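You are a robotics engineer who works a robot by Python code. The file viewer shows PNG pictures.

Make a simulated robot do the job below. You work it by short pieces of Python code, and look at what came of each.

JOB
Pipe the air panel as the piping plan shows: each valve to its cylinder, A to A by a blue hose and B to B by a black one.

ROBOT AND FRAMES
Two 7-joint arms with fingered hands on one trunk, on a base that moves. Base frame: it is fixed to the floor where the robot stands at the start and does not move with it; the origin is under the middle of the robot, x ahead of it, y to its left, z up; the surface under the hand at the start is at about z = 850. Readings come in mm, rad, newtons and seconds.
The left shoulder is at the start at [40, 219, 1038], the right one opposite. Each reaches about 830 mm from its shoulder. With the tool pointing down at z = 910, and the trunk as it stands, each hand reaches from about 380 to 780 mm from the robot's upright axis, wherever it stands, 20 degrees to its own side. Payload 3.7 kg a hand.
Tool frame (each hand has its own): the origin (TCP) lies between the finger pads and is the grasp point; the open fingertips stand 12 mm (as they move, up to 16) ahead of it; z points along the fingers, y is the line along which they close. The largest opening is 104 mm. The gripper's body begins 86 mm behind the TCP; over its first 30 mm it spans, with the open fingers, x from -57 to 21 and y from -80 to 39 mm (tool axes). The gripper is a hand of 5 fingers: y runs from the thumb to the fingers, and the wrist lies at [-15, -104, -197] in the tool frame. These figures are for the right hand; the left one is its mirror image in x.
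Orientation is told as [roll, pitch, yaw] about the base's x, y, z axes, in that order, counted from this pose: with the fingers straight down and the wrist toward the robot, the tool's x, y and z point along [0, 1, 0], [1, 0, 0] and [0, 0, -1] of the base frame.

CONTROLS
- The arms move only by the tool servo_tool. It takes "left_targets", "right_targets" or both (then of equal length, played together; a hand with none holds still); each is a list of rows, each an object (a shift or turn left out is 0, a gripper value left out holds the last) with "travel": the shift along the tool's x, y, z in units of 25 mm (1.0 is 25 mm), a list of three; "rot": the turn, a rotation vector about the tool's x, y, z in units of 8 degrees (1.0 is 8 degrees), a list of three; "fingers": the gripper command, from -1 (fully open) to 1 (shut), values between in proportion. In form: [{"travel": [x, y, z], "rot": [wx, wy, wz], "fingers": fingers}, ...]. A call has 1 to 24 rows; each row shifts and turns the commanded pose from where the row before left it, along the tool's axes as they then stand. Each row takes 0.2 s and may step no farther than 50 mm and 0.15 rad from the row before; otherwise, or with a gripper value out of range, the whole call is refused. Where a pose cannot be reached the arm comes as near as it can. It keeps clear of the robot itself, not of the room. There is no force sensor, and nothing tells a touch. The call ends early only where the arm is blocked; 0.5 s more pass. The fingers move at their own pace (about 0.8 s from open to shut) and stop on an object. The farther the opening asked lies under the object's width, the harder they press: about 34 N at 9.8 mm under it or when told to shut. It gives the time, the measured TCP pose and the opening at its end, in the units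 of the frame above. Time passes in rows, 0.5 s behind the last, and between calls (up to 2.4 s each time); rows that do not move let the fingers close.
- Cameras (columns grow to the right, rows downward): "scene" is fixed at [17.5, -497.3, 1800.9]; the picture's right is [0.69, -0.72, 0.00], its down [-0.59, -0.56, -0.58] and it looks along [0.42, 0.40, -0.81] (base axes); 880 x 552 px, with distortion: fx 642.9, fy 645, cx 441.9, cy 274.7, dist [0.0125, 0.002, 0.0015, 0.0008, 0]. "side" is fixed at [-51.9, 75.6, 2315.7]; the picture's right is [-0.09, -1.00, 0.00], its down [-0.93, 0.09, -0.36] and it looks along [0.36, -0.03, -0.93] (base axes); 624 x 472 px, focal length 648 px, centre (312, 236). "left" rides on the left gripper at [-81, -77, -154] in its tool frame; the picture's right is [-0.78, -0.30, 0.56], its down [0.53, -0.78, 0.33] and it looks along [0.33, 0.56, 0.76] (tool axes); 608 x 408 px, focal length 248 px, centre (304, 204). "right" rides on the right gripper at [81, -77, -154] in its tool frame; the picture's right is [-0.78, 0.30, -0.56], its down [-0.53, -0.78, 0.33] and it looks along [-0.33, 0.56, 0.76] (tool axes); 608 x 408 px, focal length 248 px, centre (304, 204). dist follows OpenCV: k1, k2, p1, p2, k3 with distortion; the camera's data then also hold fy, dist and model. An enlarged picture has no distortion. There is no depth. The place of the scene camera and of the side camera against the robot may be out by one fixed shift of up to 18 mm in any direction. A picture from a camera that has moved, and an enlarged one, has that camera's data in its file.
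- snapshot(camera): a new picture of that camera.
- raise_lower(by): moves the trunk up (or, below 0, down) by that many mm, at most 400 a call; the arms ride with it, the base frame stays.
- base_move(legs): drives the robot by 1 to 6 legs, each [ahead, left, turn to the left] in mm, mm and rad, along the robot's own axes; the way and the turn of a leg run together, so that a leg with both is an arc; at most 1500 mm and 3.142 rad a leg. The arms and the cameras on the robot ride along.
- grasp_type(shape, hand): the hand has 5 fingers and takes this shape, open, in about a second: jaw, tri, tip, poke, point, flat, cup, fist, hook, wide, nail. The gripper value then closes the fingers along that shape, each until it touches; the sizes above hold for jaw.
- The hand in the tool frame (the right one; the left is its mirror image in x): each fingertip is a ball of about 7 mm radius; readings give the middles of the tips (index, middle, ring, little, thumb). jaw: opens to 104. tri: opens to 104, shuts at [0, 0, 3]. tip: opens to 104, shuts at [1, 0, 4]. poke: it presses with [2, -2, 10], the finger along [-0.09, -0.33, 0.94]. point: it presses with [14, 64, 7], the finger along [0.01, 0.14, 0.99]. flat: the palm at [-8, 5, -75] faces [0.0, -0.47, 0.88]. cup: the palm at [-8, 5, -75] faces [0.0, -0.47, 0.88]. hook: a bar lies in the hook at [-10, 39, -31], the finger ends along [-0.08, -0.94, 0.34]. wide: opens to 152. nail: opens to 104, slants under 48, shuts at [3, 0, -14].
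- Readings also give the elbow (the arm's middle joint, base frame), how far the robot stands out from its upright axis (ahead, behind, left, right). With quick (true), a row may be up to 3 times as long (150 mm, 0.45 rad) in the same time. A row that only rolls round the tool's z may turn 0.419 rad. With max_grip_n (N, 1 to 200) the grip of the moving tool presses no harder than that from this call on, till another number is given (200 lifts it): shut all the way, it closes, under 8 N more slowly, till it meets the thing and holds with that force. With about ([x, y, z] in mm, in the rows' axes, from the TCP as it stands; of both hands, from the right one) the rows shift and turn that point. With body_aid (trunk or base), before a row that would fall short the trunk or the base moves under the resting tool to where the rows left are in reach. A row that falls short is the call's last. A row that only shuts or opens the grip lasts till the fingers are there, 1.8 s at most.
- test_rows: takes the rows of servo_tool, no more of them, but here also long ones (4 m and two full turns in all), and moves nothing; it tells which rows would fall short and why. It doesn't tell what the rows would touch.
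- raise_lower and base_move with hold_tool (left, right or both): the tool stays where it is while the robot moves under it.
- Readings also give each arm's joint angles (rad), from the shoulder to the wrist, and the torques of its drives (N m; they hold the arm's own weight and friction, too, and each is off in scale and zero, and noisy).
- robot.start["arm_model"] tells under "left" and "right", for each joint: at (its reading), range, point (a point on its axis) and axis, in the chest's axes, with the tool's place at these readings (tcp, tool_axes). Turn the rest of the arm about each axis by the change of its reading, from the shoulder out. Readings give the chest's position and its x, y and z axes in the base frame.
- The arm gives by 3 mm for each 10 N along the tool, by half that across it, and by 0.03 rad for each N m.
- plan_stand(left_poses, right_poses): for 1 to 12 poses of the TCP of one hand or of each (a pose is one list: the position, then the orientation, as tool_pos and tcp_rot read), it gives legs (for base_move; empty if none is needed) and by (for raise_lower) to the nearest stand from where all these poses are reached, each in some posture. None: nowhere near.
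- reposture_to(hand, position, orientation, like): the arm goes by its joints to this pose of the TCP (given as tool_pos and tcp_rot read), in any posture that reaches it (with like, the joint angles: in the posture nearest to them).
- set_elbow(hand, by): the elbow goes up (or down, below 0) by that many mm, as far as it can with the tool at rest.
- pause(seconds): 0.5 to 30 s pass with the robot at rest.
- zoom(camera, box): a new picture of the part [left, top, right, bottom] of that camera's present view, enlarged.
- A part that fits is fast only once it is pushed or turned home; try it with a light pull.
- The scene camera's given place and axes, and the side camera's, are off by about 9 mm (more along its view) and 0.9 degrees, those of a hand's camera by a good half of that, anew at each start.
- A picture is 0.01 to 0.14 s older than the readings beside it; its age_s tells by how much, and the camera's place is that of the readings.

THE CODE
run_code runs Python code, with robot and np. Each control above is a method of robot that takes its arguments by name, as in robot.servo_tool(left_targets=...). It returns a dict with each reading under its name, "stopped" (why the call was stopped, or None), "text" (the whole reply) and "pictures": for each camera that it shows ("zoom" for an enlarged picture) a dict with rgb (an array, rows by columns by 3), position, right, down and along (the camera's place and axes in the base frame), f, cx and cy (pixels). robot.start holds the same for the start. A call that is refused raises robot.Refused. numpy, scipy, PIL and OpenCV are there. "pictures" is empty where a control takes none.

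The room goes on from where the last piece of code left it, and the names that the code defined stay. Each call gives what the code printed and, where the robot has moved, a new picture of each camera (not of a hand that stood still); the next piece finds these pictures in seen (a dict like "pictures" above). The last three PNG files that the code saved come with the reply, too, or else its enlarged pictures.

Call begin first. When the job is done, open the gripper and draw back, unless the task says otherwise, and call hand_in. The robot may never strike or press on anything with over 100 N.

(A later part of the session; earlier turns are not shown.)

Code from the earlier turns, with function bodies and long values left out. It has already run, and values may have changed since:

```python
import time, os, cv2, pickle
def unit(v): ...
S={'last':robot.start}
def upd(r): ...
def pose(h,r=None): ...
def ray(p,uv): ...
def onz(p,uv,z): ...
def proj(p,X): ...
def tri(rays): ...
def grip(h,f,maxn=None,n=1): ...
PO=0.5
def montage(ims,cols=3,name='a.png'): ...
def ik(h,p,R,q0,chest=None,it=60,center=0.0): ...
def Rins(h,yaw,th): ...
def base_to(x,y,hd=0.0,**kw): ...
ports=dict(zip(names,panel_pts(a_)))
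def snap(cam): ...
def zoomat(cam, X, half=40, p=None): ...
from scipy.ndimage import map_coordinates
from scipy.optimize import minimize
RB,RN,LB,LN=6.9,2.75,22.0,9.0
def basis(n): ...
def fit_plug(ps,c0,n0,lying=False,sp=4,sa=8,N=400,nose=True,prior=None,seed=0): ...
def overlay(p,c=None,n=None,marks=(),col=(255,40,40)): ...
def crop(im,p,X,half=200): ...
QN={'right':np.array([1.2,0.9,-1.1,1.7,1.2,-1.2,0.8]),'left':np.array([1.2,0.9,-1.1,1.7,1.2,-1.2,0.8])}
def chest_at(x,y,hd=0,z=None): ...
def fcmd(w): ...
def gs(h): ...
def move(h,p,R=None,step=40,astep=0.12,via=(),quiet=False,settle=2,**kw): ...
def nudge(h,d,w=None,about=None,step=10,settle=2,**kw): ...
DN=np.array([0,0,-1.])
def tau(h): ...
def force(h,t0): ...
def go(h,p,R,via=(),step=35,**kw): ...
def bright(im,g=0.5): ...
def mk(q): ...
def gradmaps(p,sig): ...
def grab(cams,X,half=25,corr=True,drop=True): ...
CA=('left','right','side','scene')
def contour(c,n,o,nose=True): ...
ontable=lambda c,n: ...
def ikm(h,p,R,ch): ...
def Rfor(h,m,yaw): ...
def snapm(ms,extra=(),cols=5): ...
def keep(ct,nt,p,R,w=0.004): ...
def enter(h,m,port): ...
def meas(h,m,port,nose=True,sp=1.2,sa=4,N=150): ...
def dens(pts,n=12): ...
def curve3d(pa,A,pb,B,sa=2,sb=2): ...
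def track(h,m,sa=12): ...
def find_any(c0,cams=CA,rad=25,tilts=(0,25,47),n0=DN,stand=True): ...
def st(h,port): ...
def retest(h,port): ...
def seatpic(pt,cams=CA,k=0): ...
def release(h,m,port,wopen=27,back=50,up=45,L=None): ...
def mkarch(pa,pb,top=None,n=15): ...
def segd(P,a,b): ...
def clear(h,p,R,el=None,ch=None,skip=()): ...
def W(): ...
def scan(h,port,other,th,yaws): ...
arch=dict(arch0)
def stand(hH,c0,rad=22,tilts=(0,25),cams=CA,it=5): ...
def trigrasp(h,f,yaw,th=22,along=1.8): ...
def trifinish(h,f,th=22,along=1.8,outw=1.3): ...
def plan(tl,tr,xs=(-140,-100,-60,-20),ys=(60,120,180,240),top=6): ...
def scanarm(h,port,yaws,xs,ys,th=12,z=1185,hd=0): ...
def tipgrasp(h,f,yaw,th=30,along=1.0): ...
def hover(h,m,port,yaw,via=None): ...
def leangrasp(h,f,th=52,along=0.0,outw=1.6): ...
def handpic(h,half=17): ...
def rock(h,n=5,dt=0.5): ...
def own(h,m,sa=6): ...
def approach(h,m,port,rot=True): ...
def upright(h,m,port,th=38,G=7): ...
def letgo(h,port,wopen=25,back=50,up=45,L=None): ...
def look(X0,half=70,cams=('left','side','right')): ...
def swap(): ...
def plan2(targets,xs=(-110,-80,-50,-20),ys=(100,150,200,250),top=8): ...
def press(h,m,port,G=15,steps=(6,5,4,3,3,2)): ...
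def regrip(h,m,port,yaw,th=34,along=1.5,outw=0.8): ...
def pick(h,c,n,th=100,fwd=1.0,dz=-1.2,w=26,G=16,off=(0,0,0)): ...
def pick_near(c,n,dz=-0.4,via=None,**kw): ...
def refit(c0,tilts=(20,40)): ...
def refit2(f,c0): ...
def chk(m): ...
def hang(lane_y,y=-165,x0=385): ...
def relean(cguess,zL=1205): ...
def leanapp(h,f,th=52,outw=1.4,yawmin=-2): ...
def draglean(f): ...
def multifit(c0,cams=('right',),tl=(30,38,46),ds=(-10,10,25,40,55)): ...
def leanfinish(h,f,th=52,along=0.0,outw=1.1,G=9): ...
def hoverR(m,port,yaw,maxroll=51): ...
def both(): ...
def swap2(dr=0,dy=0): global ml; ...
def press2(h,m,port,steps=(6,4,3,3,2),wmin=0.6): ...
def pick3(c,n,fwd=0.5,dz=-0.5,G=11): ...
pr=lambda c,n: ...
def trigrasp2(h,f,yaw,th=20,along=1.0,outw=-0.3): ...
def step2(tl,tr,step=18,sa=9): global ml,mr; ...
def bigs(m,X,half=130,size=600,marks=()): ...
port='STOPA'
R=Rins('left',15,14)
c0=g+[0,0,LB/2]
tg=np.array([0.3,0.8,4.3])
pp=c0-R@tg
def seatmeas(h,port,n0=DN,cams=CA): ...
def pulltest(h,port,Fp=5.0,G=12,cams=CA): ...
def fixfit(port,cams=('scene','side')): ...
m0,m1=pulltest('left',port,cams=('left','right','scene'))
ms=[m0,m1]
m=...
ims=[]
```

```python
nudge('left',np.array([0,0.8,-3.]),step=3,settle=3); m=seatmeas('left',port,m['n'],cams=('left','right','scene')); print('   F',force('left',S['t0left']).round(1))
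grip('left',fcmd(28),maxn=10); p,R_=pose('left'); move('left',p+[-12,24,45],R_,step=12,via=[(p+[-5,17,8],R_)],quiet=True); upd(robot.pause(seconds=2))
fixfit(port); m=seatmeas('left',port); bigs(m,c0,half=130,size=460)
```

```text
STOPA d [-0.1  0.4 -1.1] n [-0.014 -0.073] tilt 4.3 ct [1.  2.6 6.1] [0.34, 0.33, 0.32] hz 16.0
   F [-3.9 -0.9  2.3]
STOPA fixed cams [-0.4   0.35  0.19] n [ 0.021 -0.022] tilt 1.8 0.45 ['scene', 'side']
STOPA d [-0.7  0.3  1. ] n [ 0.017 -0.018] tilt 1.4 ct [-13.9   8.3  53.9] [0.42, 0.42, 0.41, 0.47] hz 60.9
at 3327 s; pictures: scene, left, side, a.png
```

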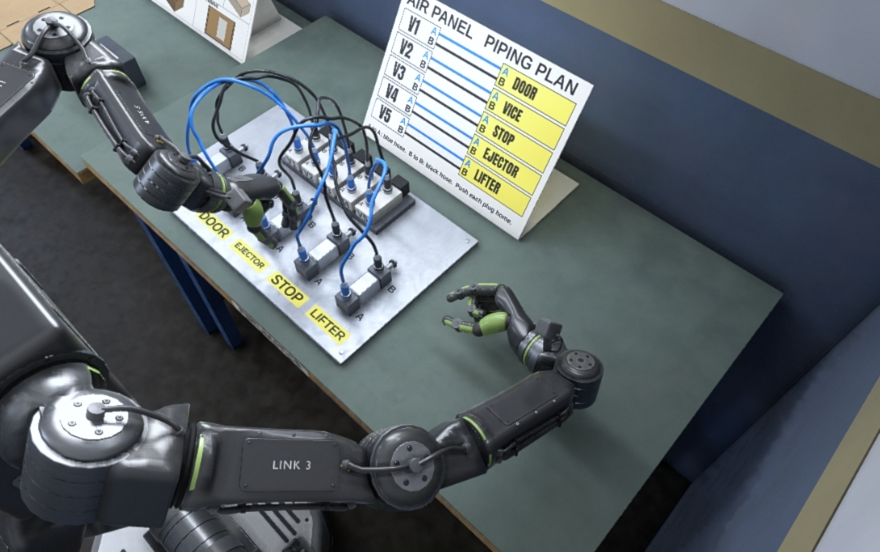

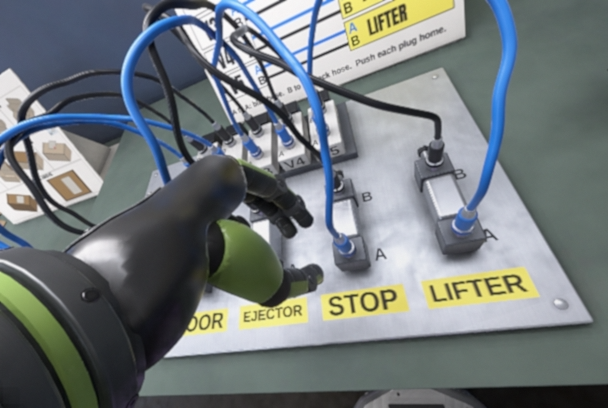

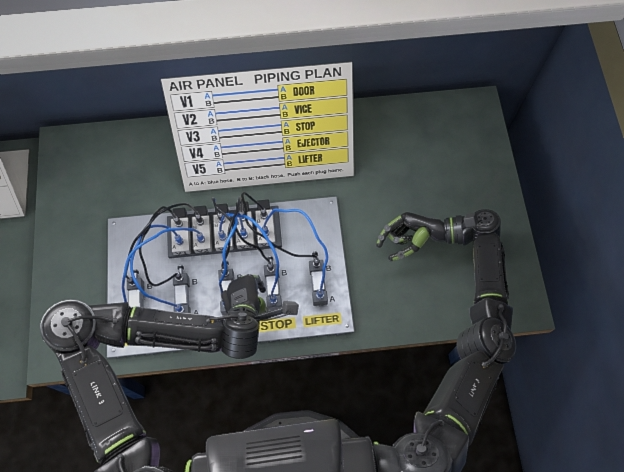

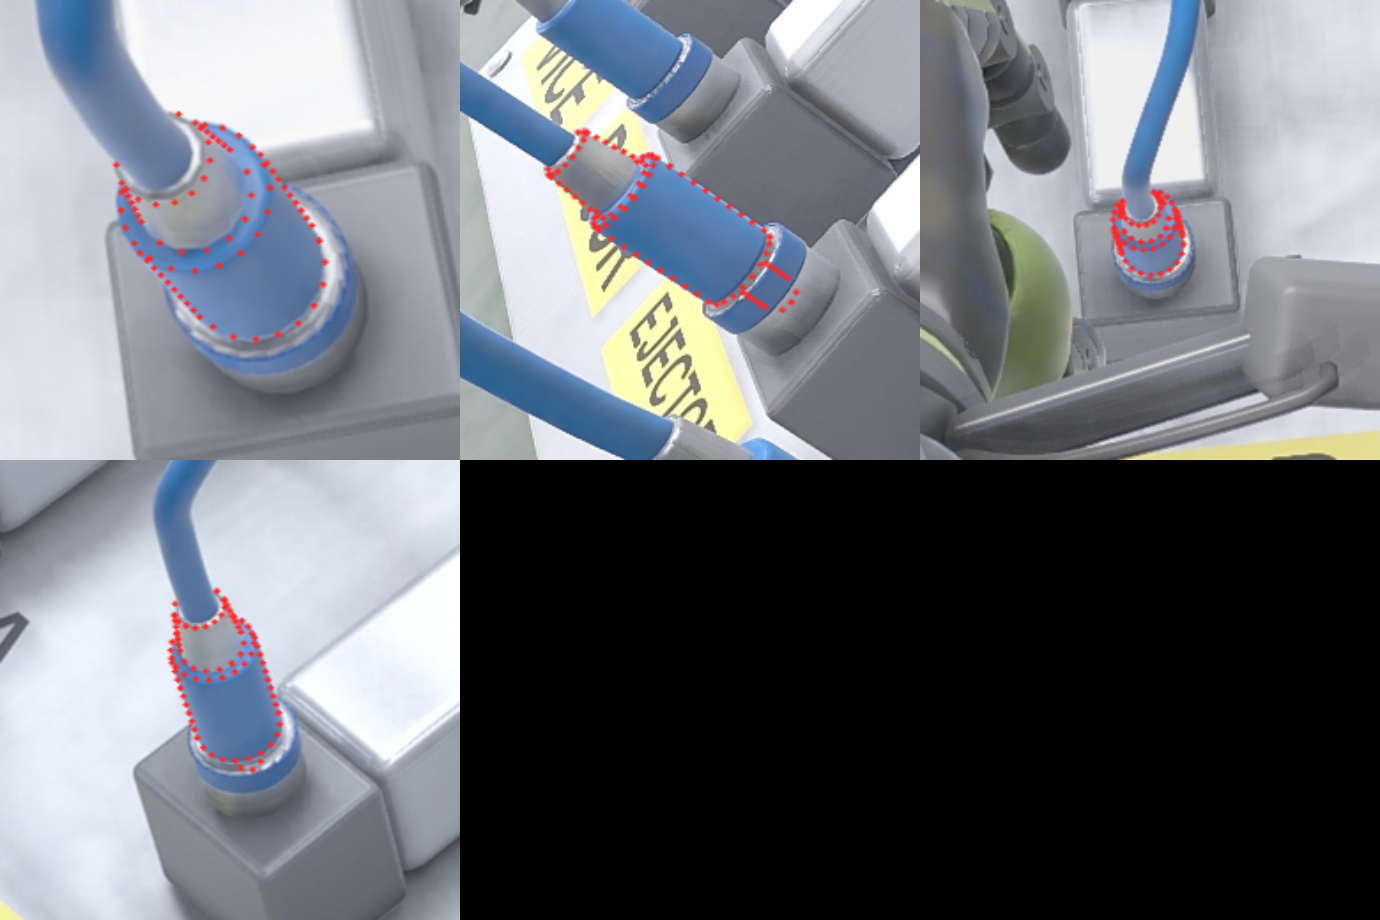

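```python
def repress(h,port,G=13,Fm=16,cams=CA):
    grip(h,fcmd(17),maxn=5); grip(h,1,maxn=5); grip(h,1,maxn=G); gs(h)
    m=seatmeas(h,port,cams=cams); t0=tau(h); S['t0'+h]=t0
    for k in range(6):
        nudge(h,np.r_[np.clip(m['n'][:2]*14,-1.3,1.3),-3.5],step=3,settle=3); m=seatmeas(h,port,m['n'],cams=cams); F=force(h,t0); print('   F',F.round(1),S['last'][h+'_grip_width'])
        if F[2]<-Fm or S['last'][h+'_grip_width']<1: break
    return m
go('left',pp+[0,0,1],R,via=[(pp+[-5,22,14],R)],step=6)
for k in range(3):
    m=seatmeas('left',port,cams=('left','right','scene')); d=m['ct']-(tg+[0,0,1])
    if np.linalg.norm(d)<1.5 or k==2: break
    nudge('left',m['R']@d*0.7,settle=3)
m=repress('left',port,Fm=14,cams=('left','right','scene'))
letgo('left',port,wopen=28,back=28,up=50,L=(-0.5,1,0)); fixfit(port)
```

```text
STOPA d [-0.8 -0.4  1.4] n [ 0.016 -0.021] tilt 1.5 ct [0.8 0.2 4.5] [0.46, 0.45, 0.49] hz 16.9
w 2.8 tips [-8.9, 7.7, 4.3] [0.7, -10.0, 3.3] pos [330.6, 128.2, 921.8]
STOPA d [ 0.4 -0.1  1.3] n [-0.025 -0.052] tilt 3.3 ct [1.  1.8 4.6] [0.33, 0.38, 0.38] hz 17.0
STOPA d [0.8 1.1 0.3] n [-0.081 -0.069] tilt 6.1 ct [1.3 2.7 4.6] [0.27, 0.38, 0.3] hz 16.1
   F [ 0.4 -0.5 -5.2] 2.8
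STOPA d [ 0.9 -0.2  0.4] n [-0.075 -0.029] tilt 4.6 ct [1.  1.8 4.7] [0.31, 0.36, 0.37] hz 16.1
   F [-0.3 -2.  -8.3] 3.3
STOPA d [ 0.6 -0.1 -0.1] n [-0.057 -0.005] tilt 3.3 ct [0.9 2.4 2.2] [0.35, 0.37, 0.38] hz 13.2
   F [  0.1  -2.6 -11.9] 3.6
STOPA d [ 0.4 -0.6  0.2] n [-0.048 -0.015] tilt 2.9 ct [2.  3.7 1.4] [0.31, 0.33, 0.32] hz 13.0
   F [ -0.8  -2.  -14. ] 3.6
STOPA d [ 0.5  0.3 -1. ] n [-0.038 -0.029] tilt 2.7 ct [1.2 3.4 1.7] [0.39, 0.33, 0.37] hz 11.8
   F [ -1.6  -3.2 -17.4] 3.8
rest [-2.  -1.4 -7.1]
STOPA fixed cams [ 0.12  0.2  -0.23] n [-0.017 -0.017] tilt 1.4 0.44 ['scene', 'side']
at 3342 s; pictures: scene, side, 7148_zoom.png, 7152_zoom.png, 7153_zoom.png
```

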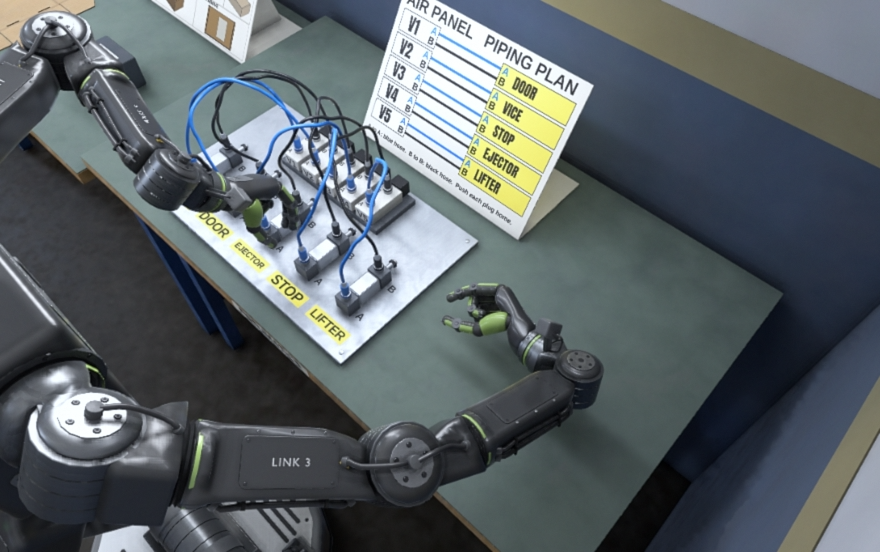

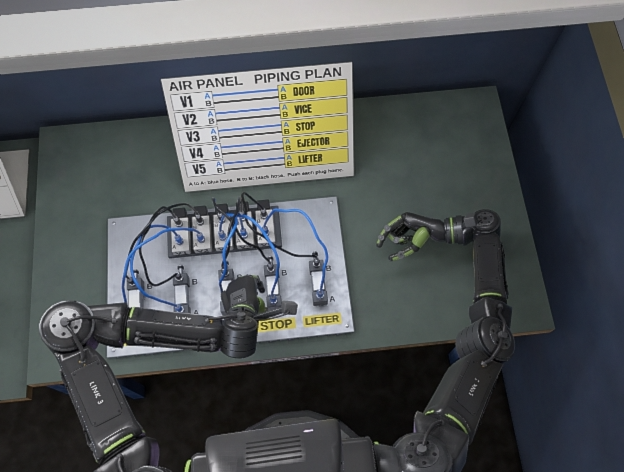

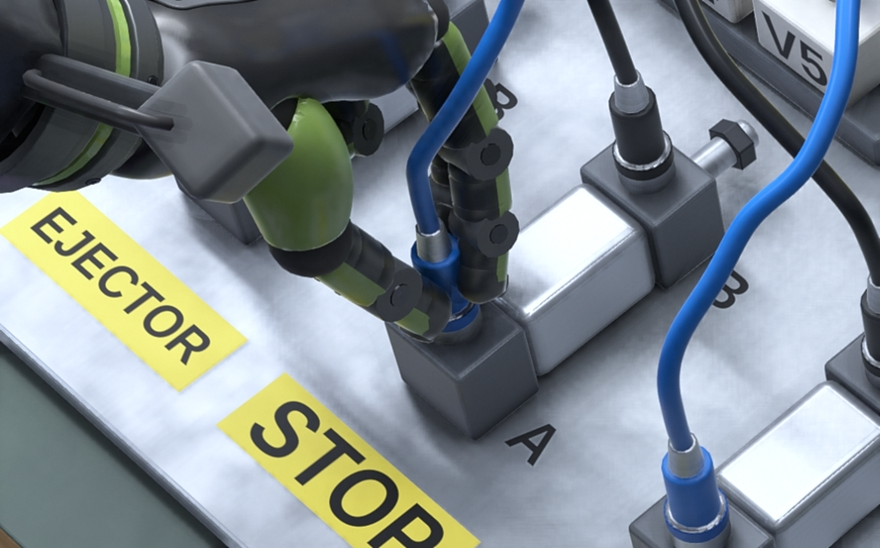

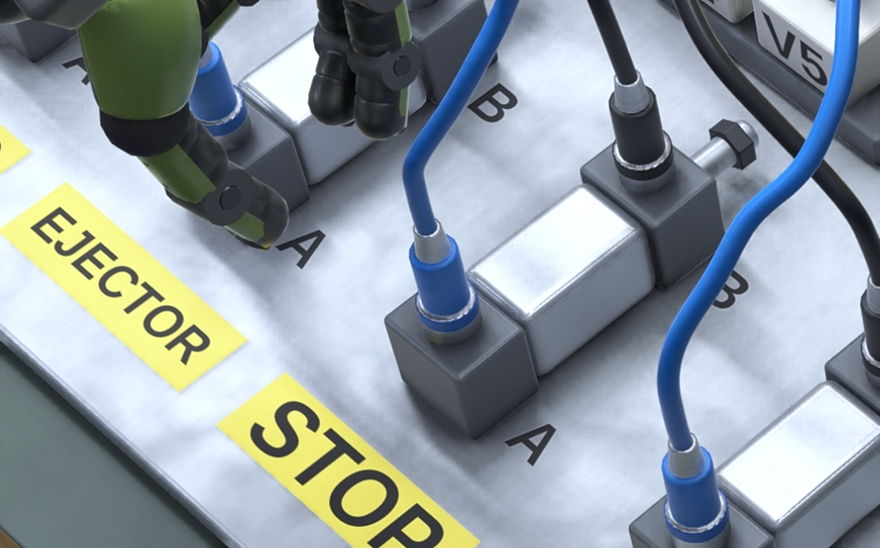

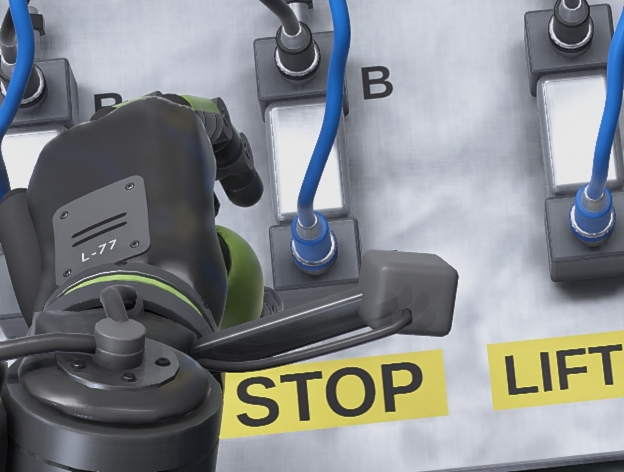

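```python
p,R_=pose('left'); go('left',np.array([305,155,1210.]),R_,step=18)
def collar_pts(g,cam,Rc,Hb):
    v=cam-g; a0=np.arctan2(v[1],v[0]); X=[];T=[]
    for z,lim in ((0,115),(-Hb,85)):
        for a in a0+np.radians(np.linspace(-lim,lim,25)):
            X.append(g+[Rc*np.cos(a),Rc*np.sin(a),z]); T.append([-np.sin(a),np.cos(a),0])
    for s in (-1,1):
        a=a0+s*np.pi/2
        for z in np.linspace(-0.3,-Hb+0.3,5): X.append(g+[Rc*np.cos(a),Rc*np.sin(a),z]); T.append([0,0,1])
    return np.array(X),np.array(T,float)
def cscore(p,G,X,T,cap=0.1):
    k=len(X); uu=proj(p,np.vstack([X,X+0.02*T])); u=uu[:k]; t=uu[k:]-u; t/=np.linalg.norm(t,axis=1)[:,None]+1e-12
    co=[u[:,1]-PO,u[:,0]-PO]; xx,xy,yy=[map_coordinates(g_,co,order=1) for g_ in G]
    nn=np.sqrt(np.maximum(0,xx*t[:,1]**2-2*xy*t[:,0]*t[:,1]+yy*t[:,0]**2)); tt=np.sqrt(np.maximum(0,xx*t[:,0]**2+2*xy*t[:,0]*t[:,1]+yy*t[:,1]**2))
    v=np.maximum(nn-tt,0); return (v/(v+cap)).mean()
def fit_collar(p,g,Rc=8,Hb=4.5,free=False,rad=2.5):
    al=unit(g-p['position']); _,a,b=basis(al); sc=p['f']/((g-p['position'])@p['along']); G=gradmaps(p,max(0.9,0.25*sc))
    def f(x): return -cscore(p,G,*collar_pts(g+x[0]*a+x[1]*b,p['position'],*(x[2:] if free else (Rc,Hb))))
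    xs=[np.array([i,j]+([Rc,Hb] if free else [])) for i in np.arange(-rad,rad+.1,0.5) for j in np.arange(-rad,rad+.1,0.5)]; xs.sort(key=f)
    r=min([minimize(f,x,method='Nelder-Mead',options=dict(initial_simplex=np.vstack([x,x+0.3*np.eye(len(x))]),xatol=0.01,fatol=1e-4)) for x in xs[:3]],key=lambda r:r.fun)
    return r.x[0]*a+r.x[1]*b,-r.fun,r.x
ims=[]
for pt in ('LIFTERA','LIFTERB','STOPA'):
    g_=ports[pt]; q=grab(('right',),g_+[0,0,8],18,corr=False)[0]; d,s,x=fit_collar(q,g_,free=True); print(pt,d.round(2),round(s,2),x.round(2))
    im=np.ascontiguousarray(bright(q['rgb'],0.7))
    for u in proj(q,collar_pts(g_+d,q['position'],*x[2:])[0]): cv2.circle(im,(int(round(u[0]-PO)),int(round(u[1]-PO))),1,(0,255,0),-1)
    ims.append(cv2.resize(crop(im,q,g_+[0,0,6],130),(600,600)))
montage(ims,3)
```

```text
LIFTERA [-0.57 -0.48 -0.64] 0.59 [-0.69  0.71  8.46  4.88]
LIFTERB [-0.4  -0.35 -0.67] 0.69 [-0.41  0.75  8.4   4.96]
STOPA [-0.22 -0.28 -0.63] 0.6 [-0.28  0.67  8.75  4.75]
at 3345 s; pictures: scene, left, side, a.png
```

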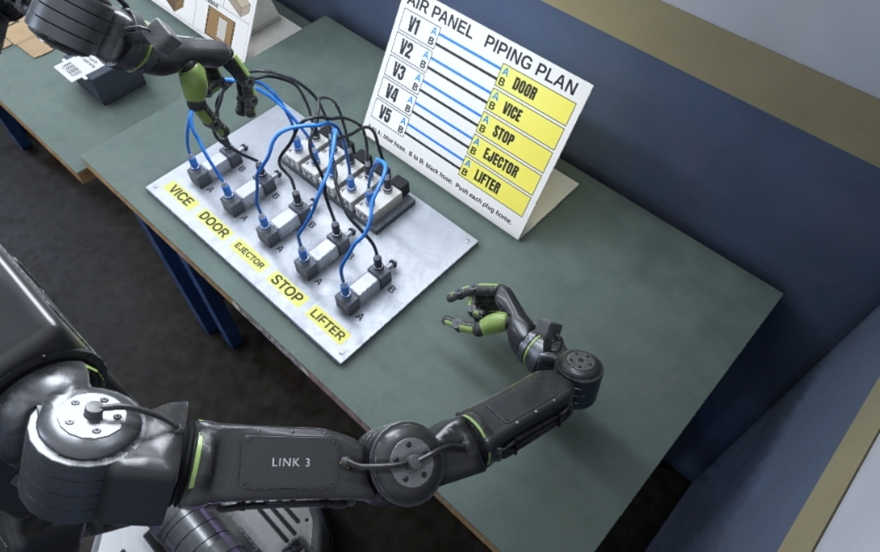

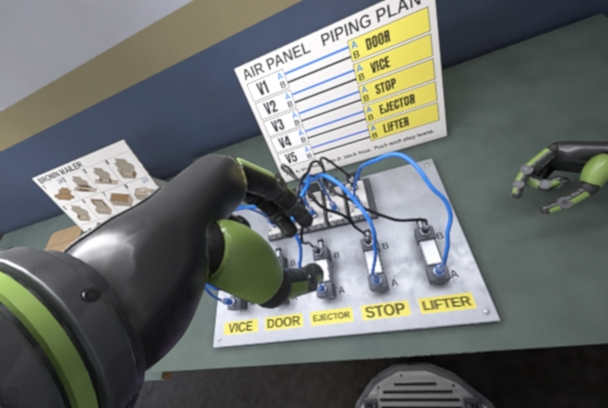

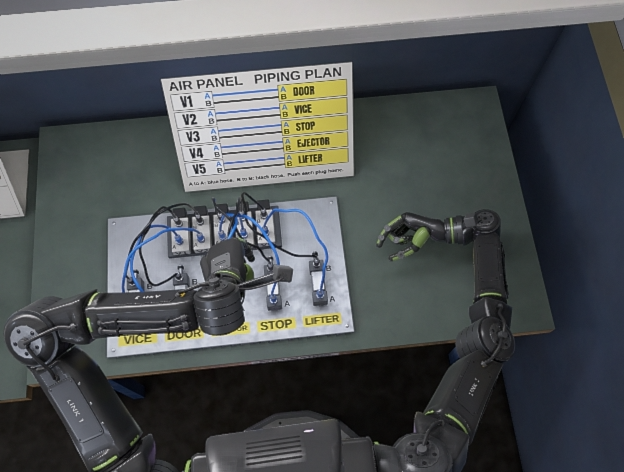

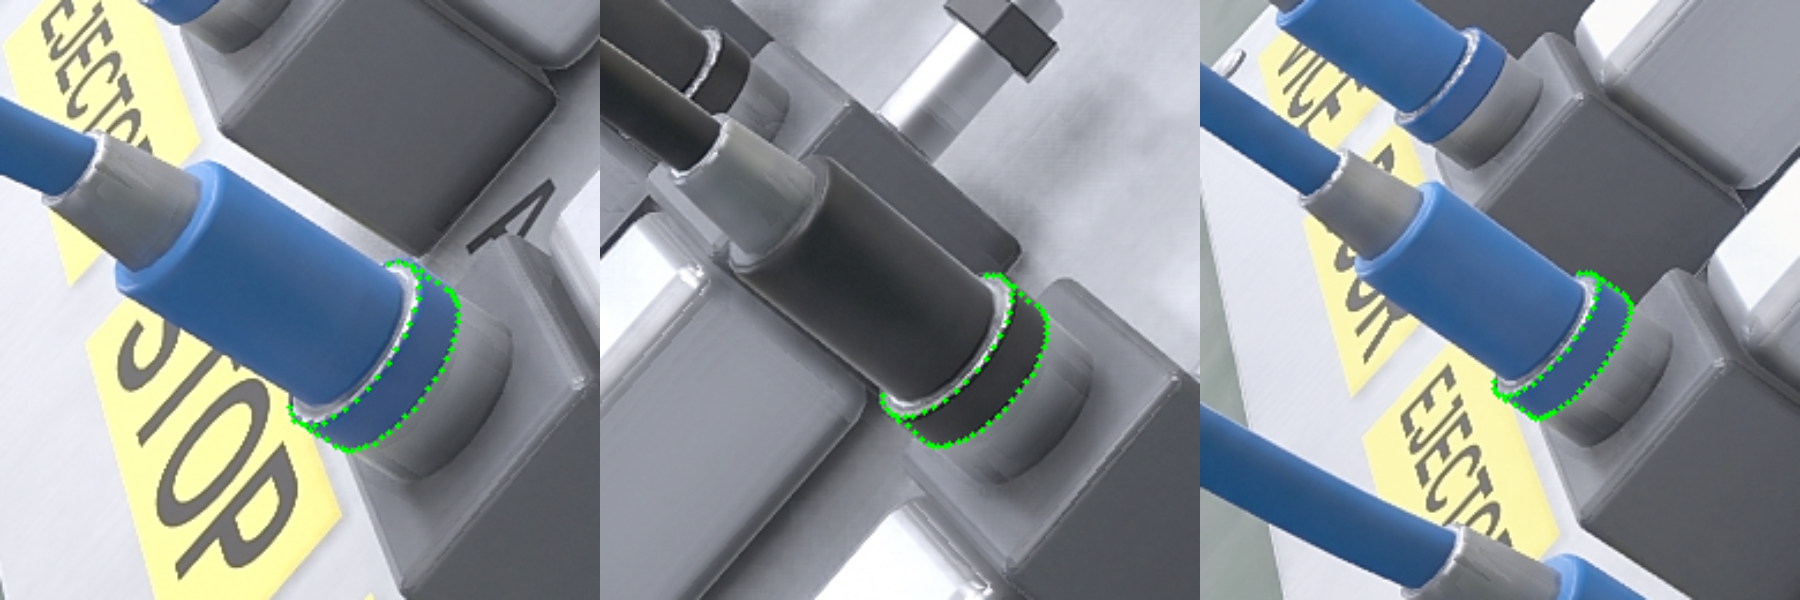

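```python
psc=snap('scene')
for nm,uv,z in (('printer top',(100,50),930),('printer base',(102,103),850),('printer right',(145,80),850),('mailer sign foot',(240,62),850),('card',(50,30),850)): print(nm,onz(psc,uv,z).round(0))
for b in ((-100,200),(-100,260),(-100,320)):
  for p,yaw,roll in (((400,590,1010),-30,70),((370,590,1010),-15,70)):
    Rr=Rins('left',yaw,roll); p=np.array(p,float); q,e,mm_,el=ik('left',p,Rr,QN['left'],chest_at(*b,0,1185),it=60,center=0.3)
    print(b,p,yaw,round(e,1),round(mm_,2),el.round(0),'cam',(p+Rr@np.array([-81,-77,-154.])).round(0),'wrist',(p+Rr@np.array([15,-104,-197.])).round(0),clear('left',p,Rr,el=el)[0][0])
```

```text
printer top [374. 847. 930.]
printer base [316. 802. 850.]
printer right [422. 803. 850.]
mailer sign foot [607. 704. 850.]
card [ 365. 1125.  850.]
(-100, 200) [ 400.  590. 1010.] -30 10.7 0.0 [ 182.  620. 1139.] cam [ 392.  730. 1139.] wrist [ 405.  807. 1063.] (124, 'index', 'V2B')
(-100, 200) [ 370.  590. 1010.] -15 0.0 0.34 [  64.  662. 1020.] cam [ 326.  723. 1139.] wrist [ 319.  801. 1063.] (129, 'index', 'V2B')
(-100, 260) [ 400.  590. 1010.] -30 0.0 0.19 [ 137.  688. 1047.] cam [ 392.  730. 1139.] wrist [ 405.  807. 1063.] (124, 'index', 'V2B')
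(-100, 260) [ 370.  590. 1010.] -15 0.0 0.49 [ 47. 711. 995.] cam [ 326.  723. 1139.] wrist [ 319.  801. 1063.] (129, 'index', 'V2B')
(-100, 320) [ 400.  590. 1010.] -30 0.0 0.35 [ 122.  741. 1020.] cam [ 392.  730. 1139.] wrist [ 405.  807. 1063.] (124, 'index', 'V2B')
(-100, 320) [ 370.  590. 1010.] -15 0.0 0.62 [ 41. 759. 978.] cam [ 326.  723. 1139.] wrist [ 319.  801. 1063.] (129, 'index', 'V2B')
at 3345 s; pictures: none, as the robot has not moved
```

```python
VW={pt:[] for pt in ports}
def takeall(cams):
    for pt in ports:
        for cn in cams:
            try:
                q=grab((cn,),ports[pt]+[0,0,10],18,corr=False)[0]; VW[pt].append(q)
            except Exception as e: print(pt,cn,'-',str(e)[:40])
takeall(('right',))
go('right',np.array([340,-340,1010.]),Rins('right',10,40),via=[(np.array([400,-220,980.]),Rins('right',25,60))],step=25)
base_to(-100,260); print(pose('left')[0],pose('right')[0])
go('left',np.array([370,590,1010.]),Rins('left',-15,70),via=[(np.array([330,520,1215.]),Rins('left',0,30)),(np.array([360,590,1120.]),Rins('left',-10,55))],step=25); print(S['last']['left_elbow'])
takeall(('left','scene','side'))
```

```text
base [-101.6, 259.7, -0.005]
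[ 302.8  295.6 1210.3] [ 336.8 -199.2 1011.9]
[34.9, 775.3, 1137.5]
at 3355 s; pictures: scene, right, left, side, 7244_zoom.png, 7245_zoom.png, 7246_zoom.png
```

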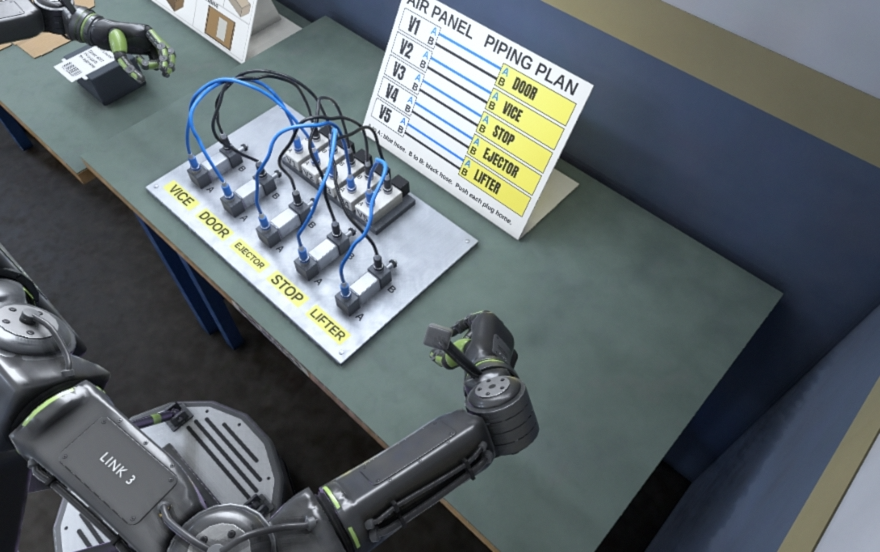

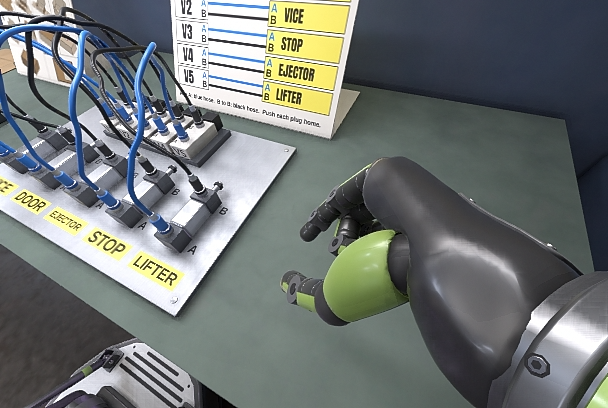

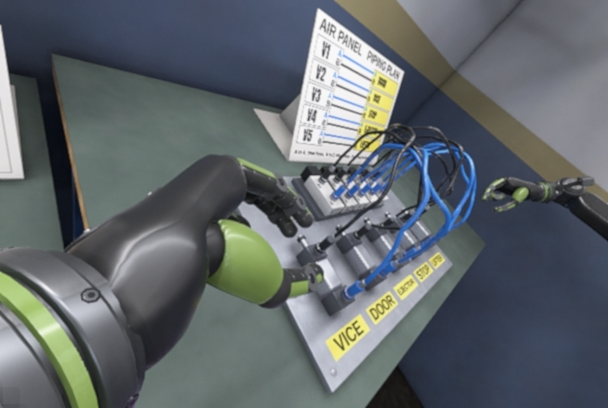

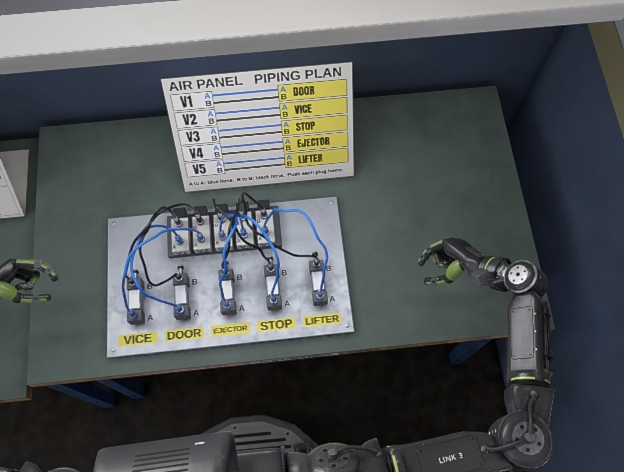

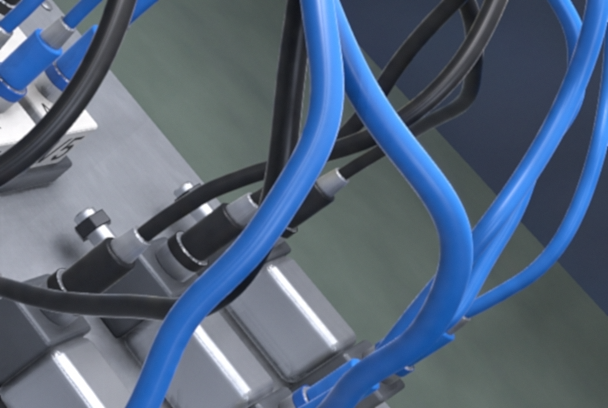

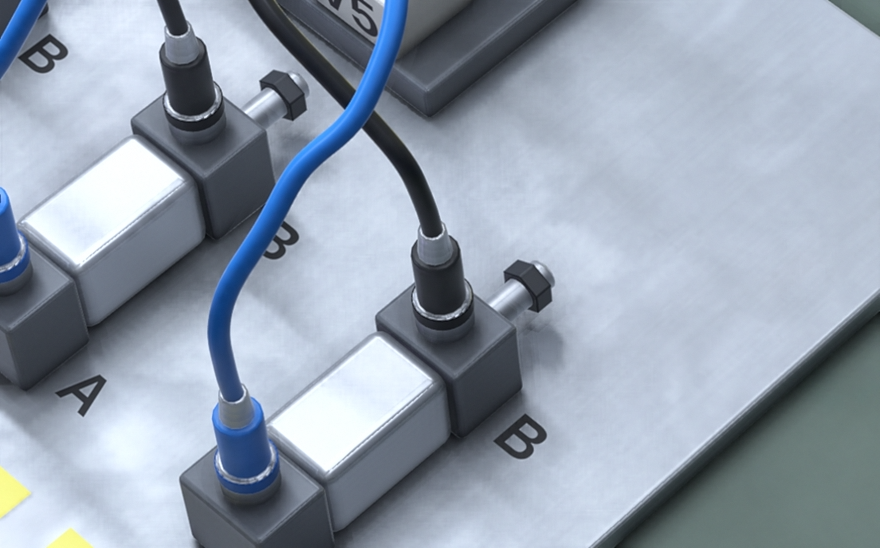

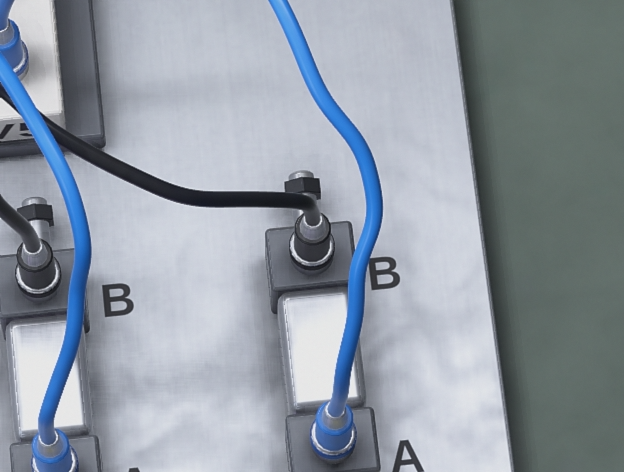

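```python
takeall(('right',))
def relfit(pt,thr=0.42):
    g_=ports[pt]; c0=g_+[0,0,LB/2]; good=[]; info=[]
    for q in VW[pt]:
        try: d,s,x=fit_collar(q,g_,8.45,4.9,rad=3.5 if q['cam'] in('left','right') else 1.5)
        except Exception as e: continue
        info.append('%s %.2f'%(q['cam'],s))
        if s>thr:
            q2=dict(q); q2['position']=q['position']-d; good.append(q2)
    if len(good)<2: print(pt,'few views',info); return None
    c,n,s=fit_plug(good,c0+[0,0,0.4],DN,sp=0.8,sa=3,N=120,nose=False,prior=lambda c,n: 0.02*np.sum(((c+n*(LB/2+3))[:2]-g_[:2])**2))
    print('%-9s dz %.2f tilt %.1f s %.2f'%(pt,(c-c0)[2],np.degrees(np.arccos(-n[2])),s),info); return dict(c=c,n=n,ps=good)
RF={pt:relfit(pt) for pt in ports}
ims=[]
for pt in ('V1A','V1B','V2B','VICEB','DOORA','DOORB','VICEA','EJECTORA'):
    q=[q for q in VW[pt] if q['cam']=='left'][0]
    im=np.ascontiguousarray(cv2.resize(crop(bright(q['rgb'],0.7),q,ports[pt]+[0,0,10],85),(460,460),interpolation=cv2.INTER_CUBIC)); cv2.putText(im,pt,(5,25),cv2.FONT_HERSHEY_SIMPLEX,0.8,(255,120,0),2); ims.append(im)
montage(ims,4)
```

```text
VICEA right - list index out of range
V1A       dz 0.61 tilt 1.9 s 0.32 ['right 0.28', 'left 0.50', 'scene 0.54', 'side 0.49', 'right 0.35']
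V1B       dz 0.48 tilt 2.0 s 0.35 ['right 0.16', 'left 0.62', 'scene 0.53', 'side 0.57', 'right 0.43']
V2A       dz 0.17 tilt 1.2 s 0.40 ['right 0.33', 'left 0.47', 'scene 0.40', 'side 0.47', 'right 0.47']
V2B       dz 0.86 tilt 4.1 s 0.42 ['right 0.42', 'left 0.58', 'scene 0.37', 'side 0.56', 'right 0.26']
V3A       dz -0.02 tilt 0.1 s 0.41 ['right 0.30', 'left 0.45', 'scene 0.37', 'side 0.48', 'right 0.35']
V3B       dz 0.03 tilt 1.4 s 0.38 ['right 0.43', 'left 0.42', 'scene 0.45', 'side 0.37', 'right 0.68']
V4A       dz -0.01 tilt 0.2 s 0.39 ['right 0.31', 'left 0.39', 'scene 0.55', 'side 0.52', 'right 0.60']
V4B       dz 0.16 tilt 1.4 s 0.43 ['right 0.48', 'left 0.34', 'scene 0.45', 'side 0.17', 'right 0.58']
V5A       dz -0.00 tilt 1.1 s 0.46 ['right 0.56', 'left 0.24', 'scene 0.38', 'side 0.36', 'right 0.62']
V5B       dz -0.09 tilt 0.6 s 0.46 ['right 0.69', 'left 0.28', 'scene 0.62', 'side 0.55', 'right 0.69']
VICEA     dz -0.10 tilt 0.7 s 0.37 ['right 0.36', 'left 0.44', 'scene 0.46', 'side 0.44']
VICEB     dz 0.16 tilt 2.4 s 0.40 ['right 0.23', 'left 0.53', 'scene 0.45', 'side 0.39', 'right 0.67']
DOORA     dz 1.14 tilt 3.0 s 0.41 ['right 0.53', 'left 0.26', 'scene 0.47', 'side 0.42', 'right 0.57']
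DOORB     dz 0.81 tilt 3.1 s 0.30 ['right 0.27', 'left 0.51', 'scene 0.46', 'side 0.54', 'right 0.34']
EJECTORA  dz -0.13 tilt 0.9 s 0.40 ['right 0.55', 'left 0.31', 'scene 0.46', 'side 0.45', 'right 0.55']
EJECTORB  dz 0.19 tilt 0.9 s 0.41 ['right 0.28', 'left 0.26', 'scene 0.58', 'side 0.43', 'right 0.66']
STOPA     dz 0.07 tilt 1.0 s 0.42 ['right 0.57', 'left 0.19', 'scene 0.45', 'side 0.48', 'right 0.54']
STOPB     dz 0.01 tilt 0.9 s 0.43 ['right 0.36', 'left 0.52', 'scene 0.58', 'side 0.57', 'right 0.66']
LIFTERA   dz -0.05 tilt 0.4 s 0.42 ['right 0.59', 'left 0.18', 'scene 0.43', 'side 0.48', 'right 0.51']
LIFTERB   dz -0.06 tilt 0.7 s 0.46 ['right 0.68', 'left 0.18', 'scene 0.55', 'side 0.58', 'right 0.65']
at 3355 s; pictures: a.png
```

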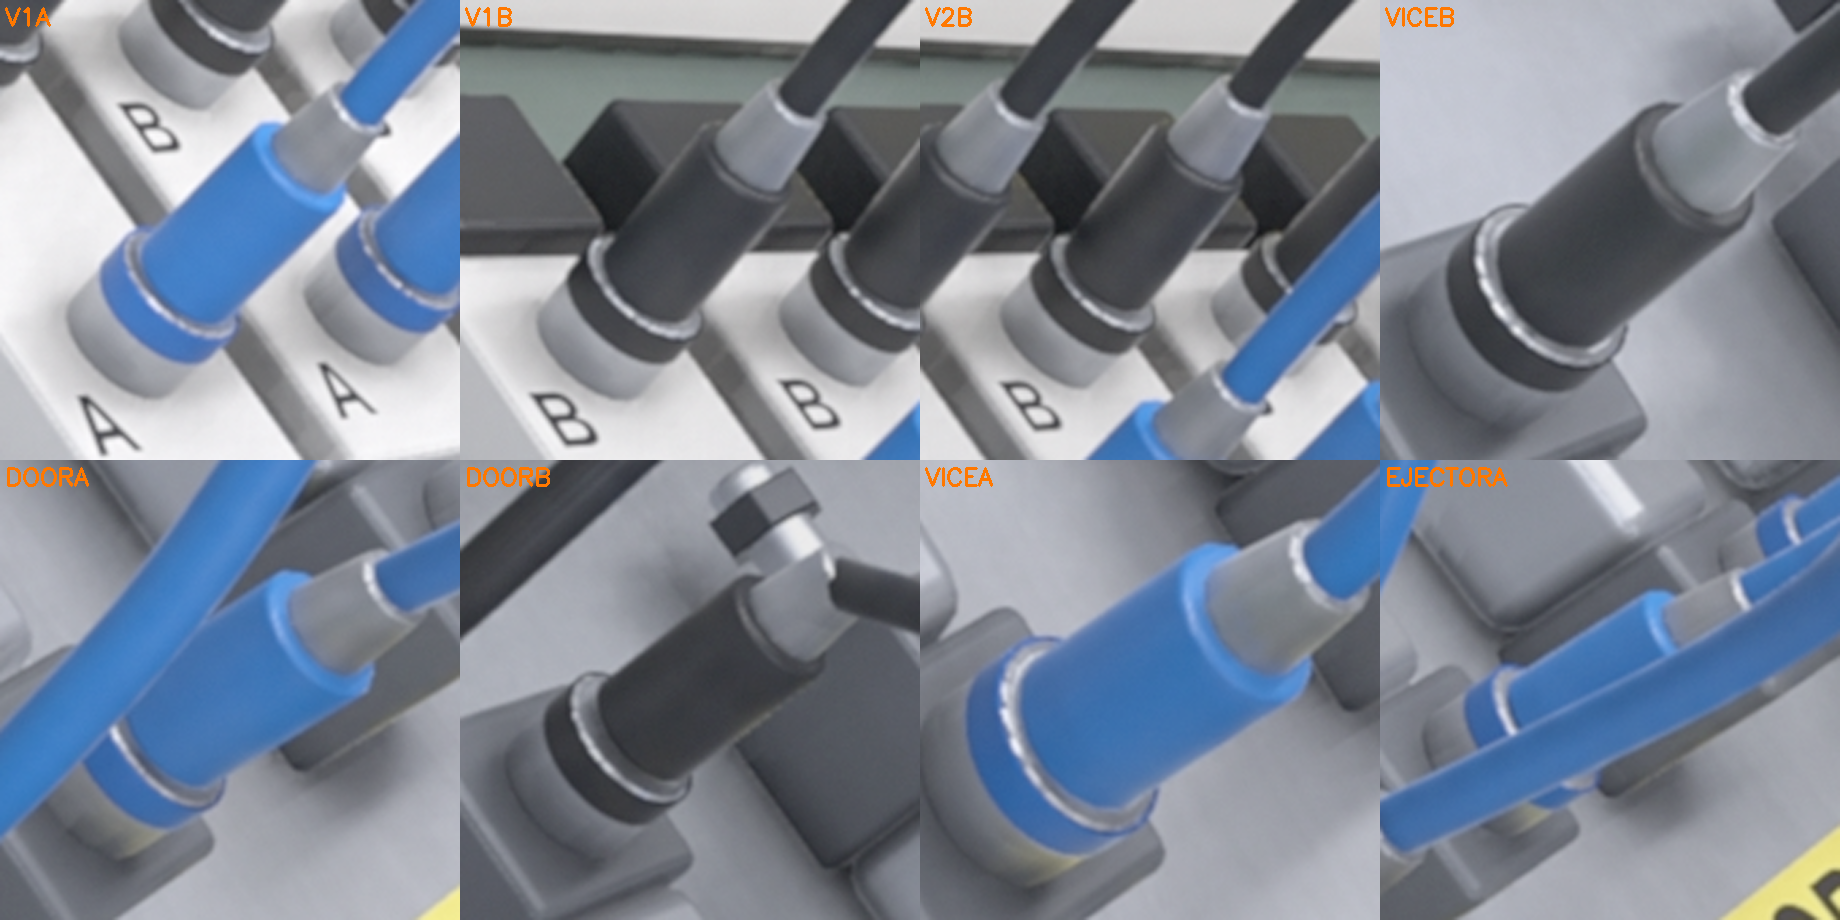

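```python
go('left',np.array([330,640,1200.]),Rins('left',0,25),via=[(np.array([360,600,1120.]),Rins('left',-10,55))],step=25)
zs=[zoomat(cn,np.array([440,310,990.]),150) for cn in ('side','scene')]
ims=[]
for z in zs:
    im=np.ascontiguousarray(z['rgb'].copy())
    for k,A in arch.items():
        for u in proj(z,np.array(A,float)): cv2.circle(im,(int(u[0]),int(u[1])),3,(255,0,0),-1)
    ims.append(cv2.resize(im,None,fx=1.5,fy=1.5,interpolation=cv2.INTER_CUBIC))
from PIL import Image
Image.fromarray(ims[0]).save('s1.png'); Image.fromarray(ims[1]).save('s2.png')
print({k:ports[k].round(0).tolist() for k in ('V1A','V1B','V2A','V2B','V3B','DOORA','DOORB','VICEB','EJECTORA','EJECTORB')})
psc=snap('scene'); psd=snap('side')
for a,b in (((593,85),(352,62)),((521,237),(354,176)),((365,128),(185,192))): print(tri([ray(psc,a),ray(psd,b)]))
```

```text
{'V1A': [491.0, 335.0, 912.0], 'V1B': [535.0, 336.0, 912.0], 'V2A': [492.0, 286.0, 912.0], 'V2B': [536.0, 286.0, 912.0], 'V3B': [537.0, 236.0, 912.0], 'DOORA': [329.0, 338.0, 904.0], 'DOORB': [404.0, 339.0, 904.0], 'VICEB': [403.0, 444.0, 904.0], 'EJECTORA': [331.0, 233.0, 904.0], 'EJECTORB': [406.0, 234.0, 904.0]}
(array([ 796.569,  -88.058, 1116.927]), [0.77, 0.77])
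(array([648.008, -92.358, 861.103]), [3.8, 3.8])
(array([645.436, 328.104, 857.898]), [5.72, 5.72])
at 3358 s; pictures: scene, left, side, s1.png, s2.png
```

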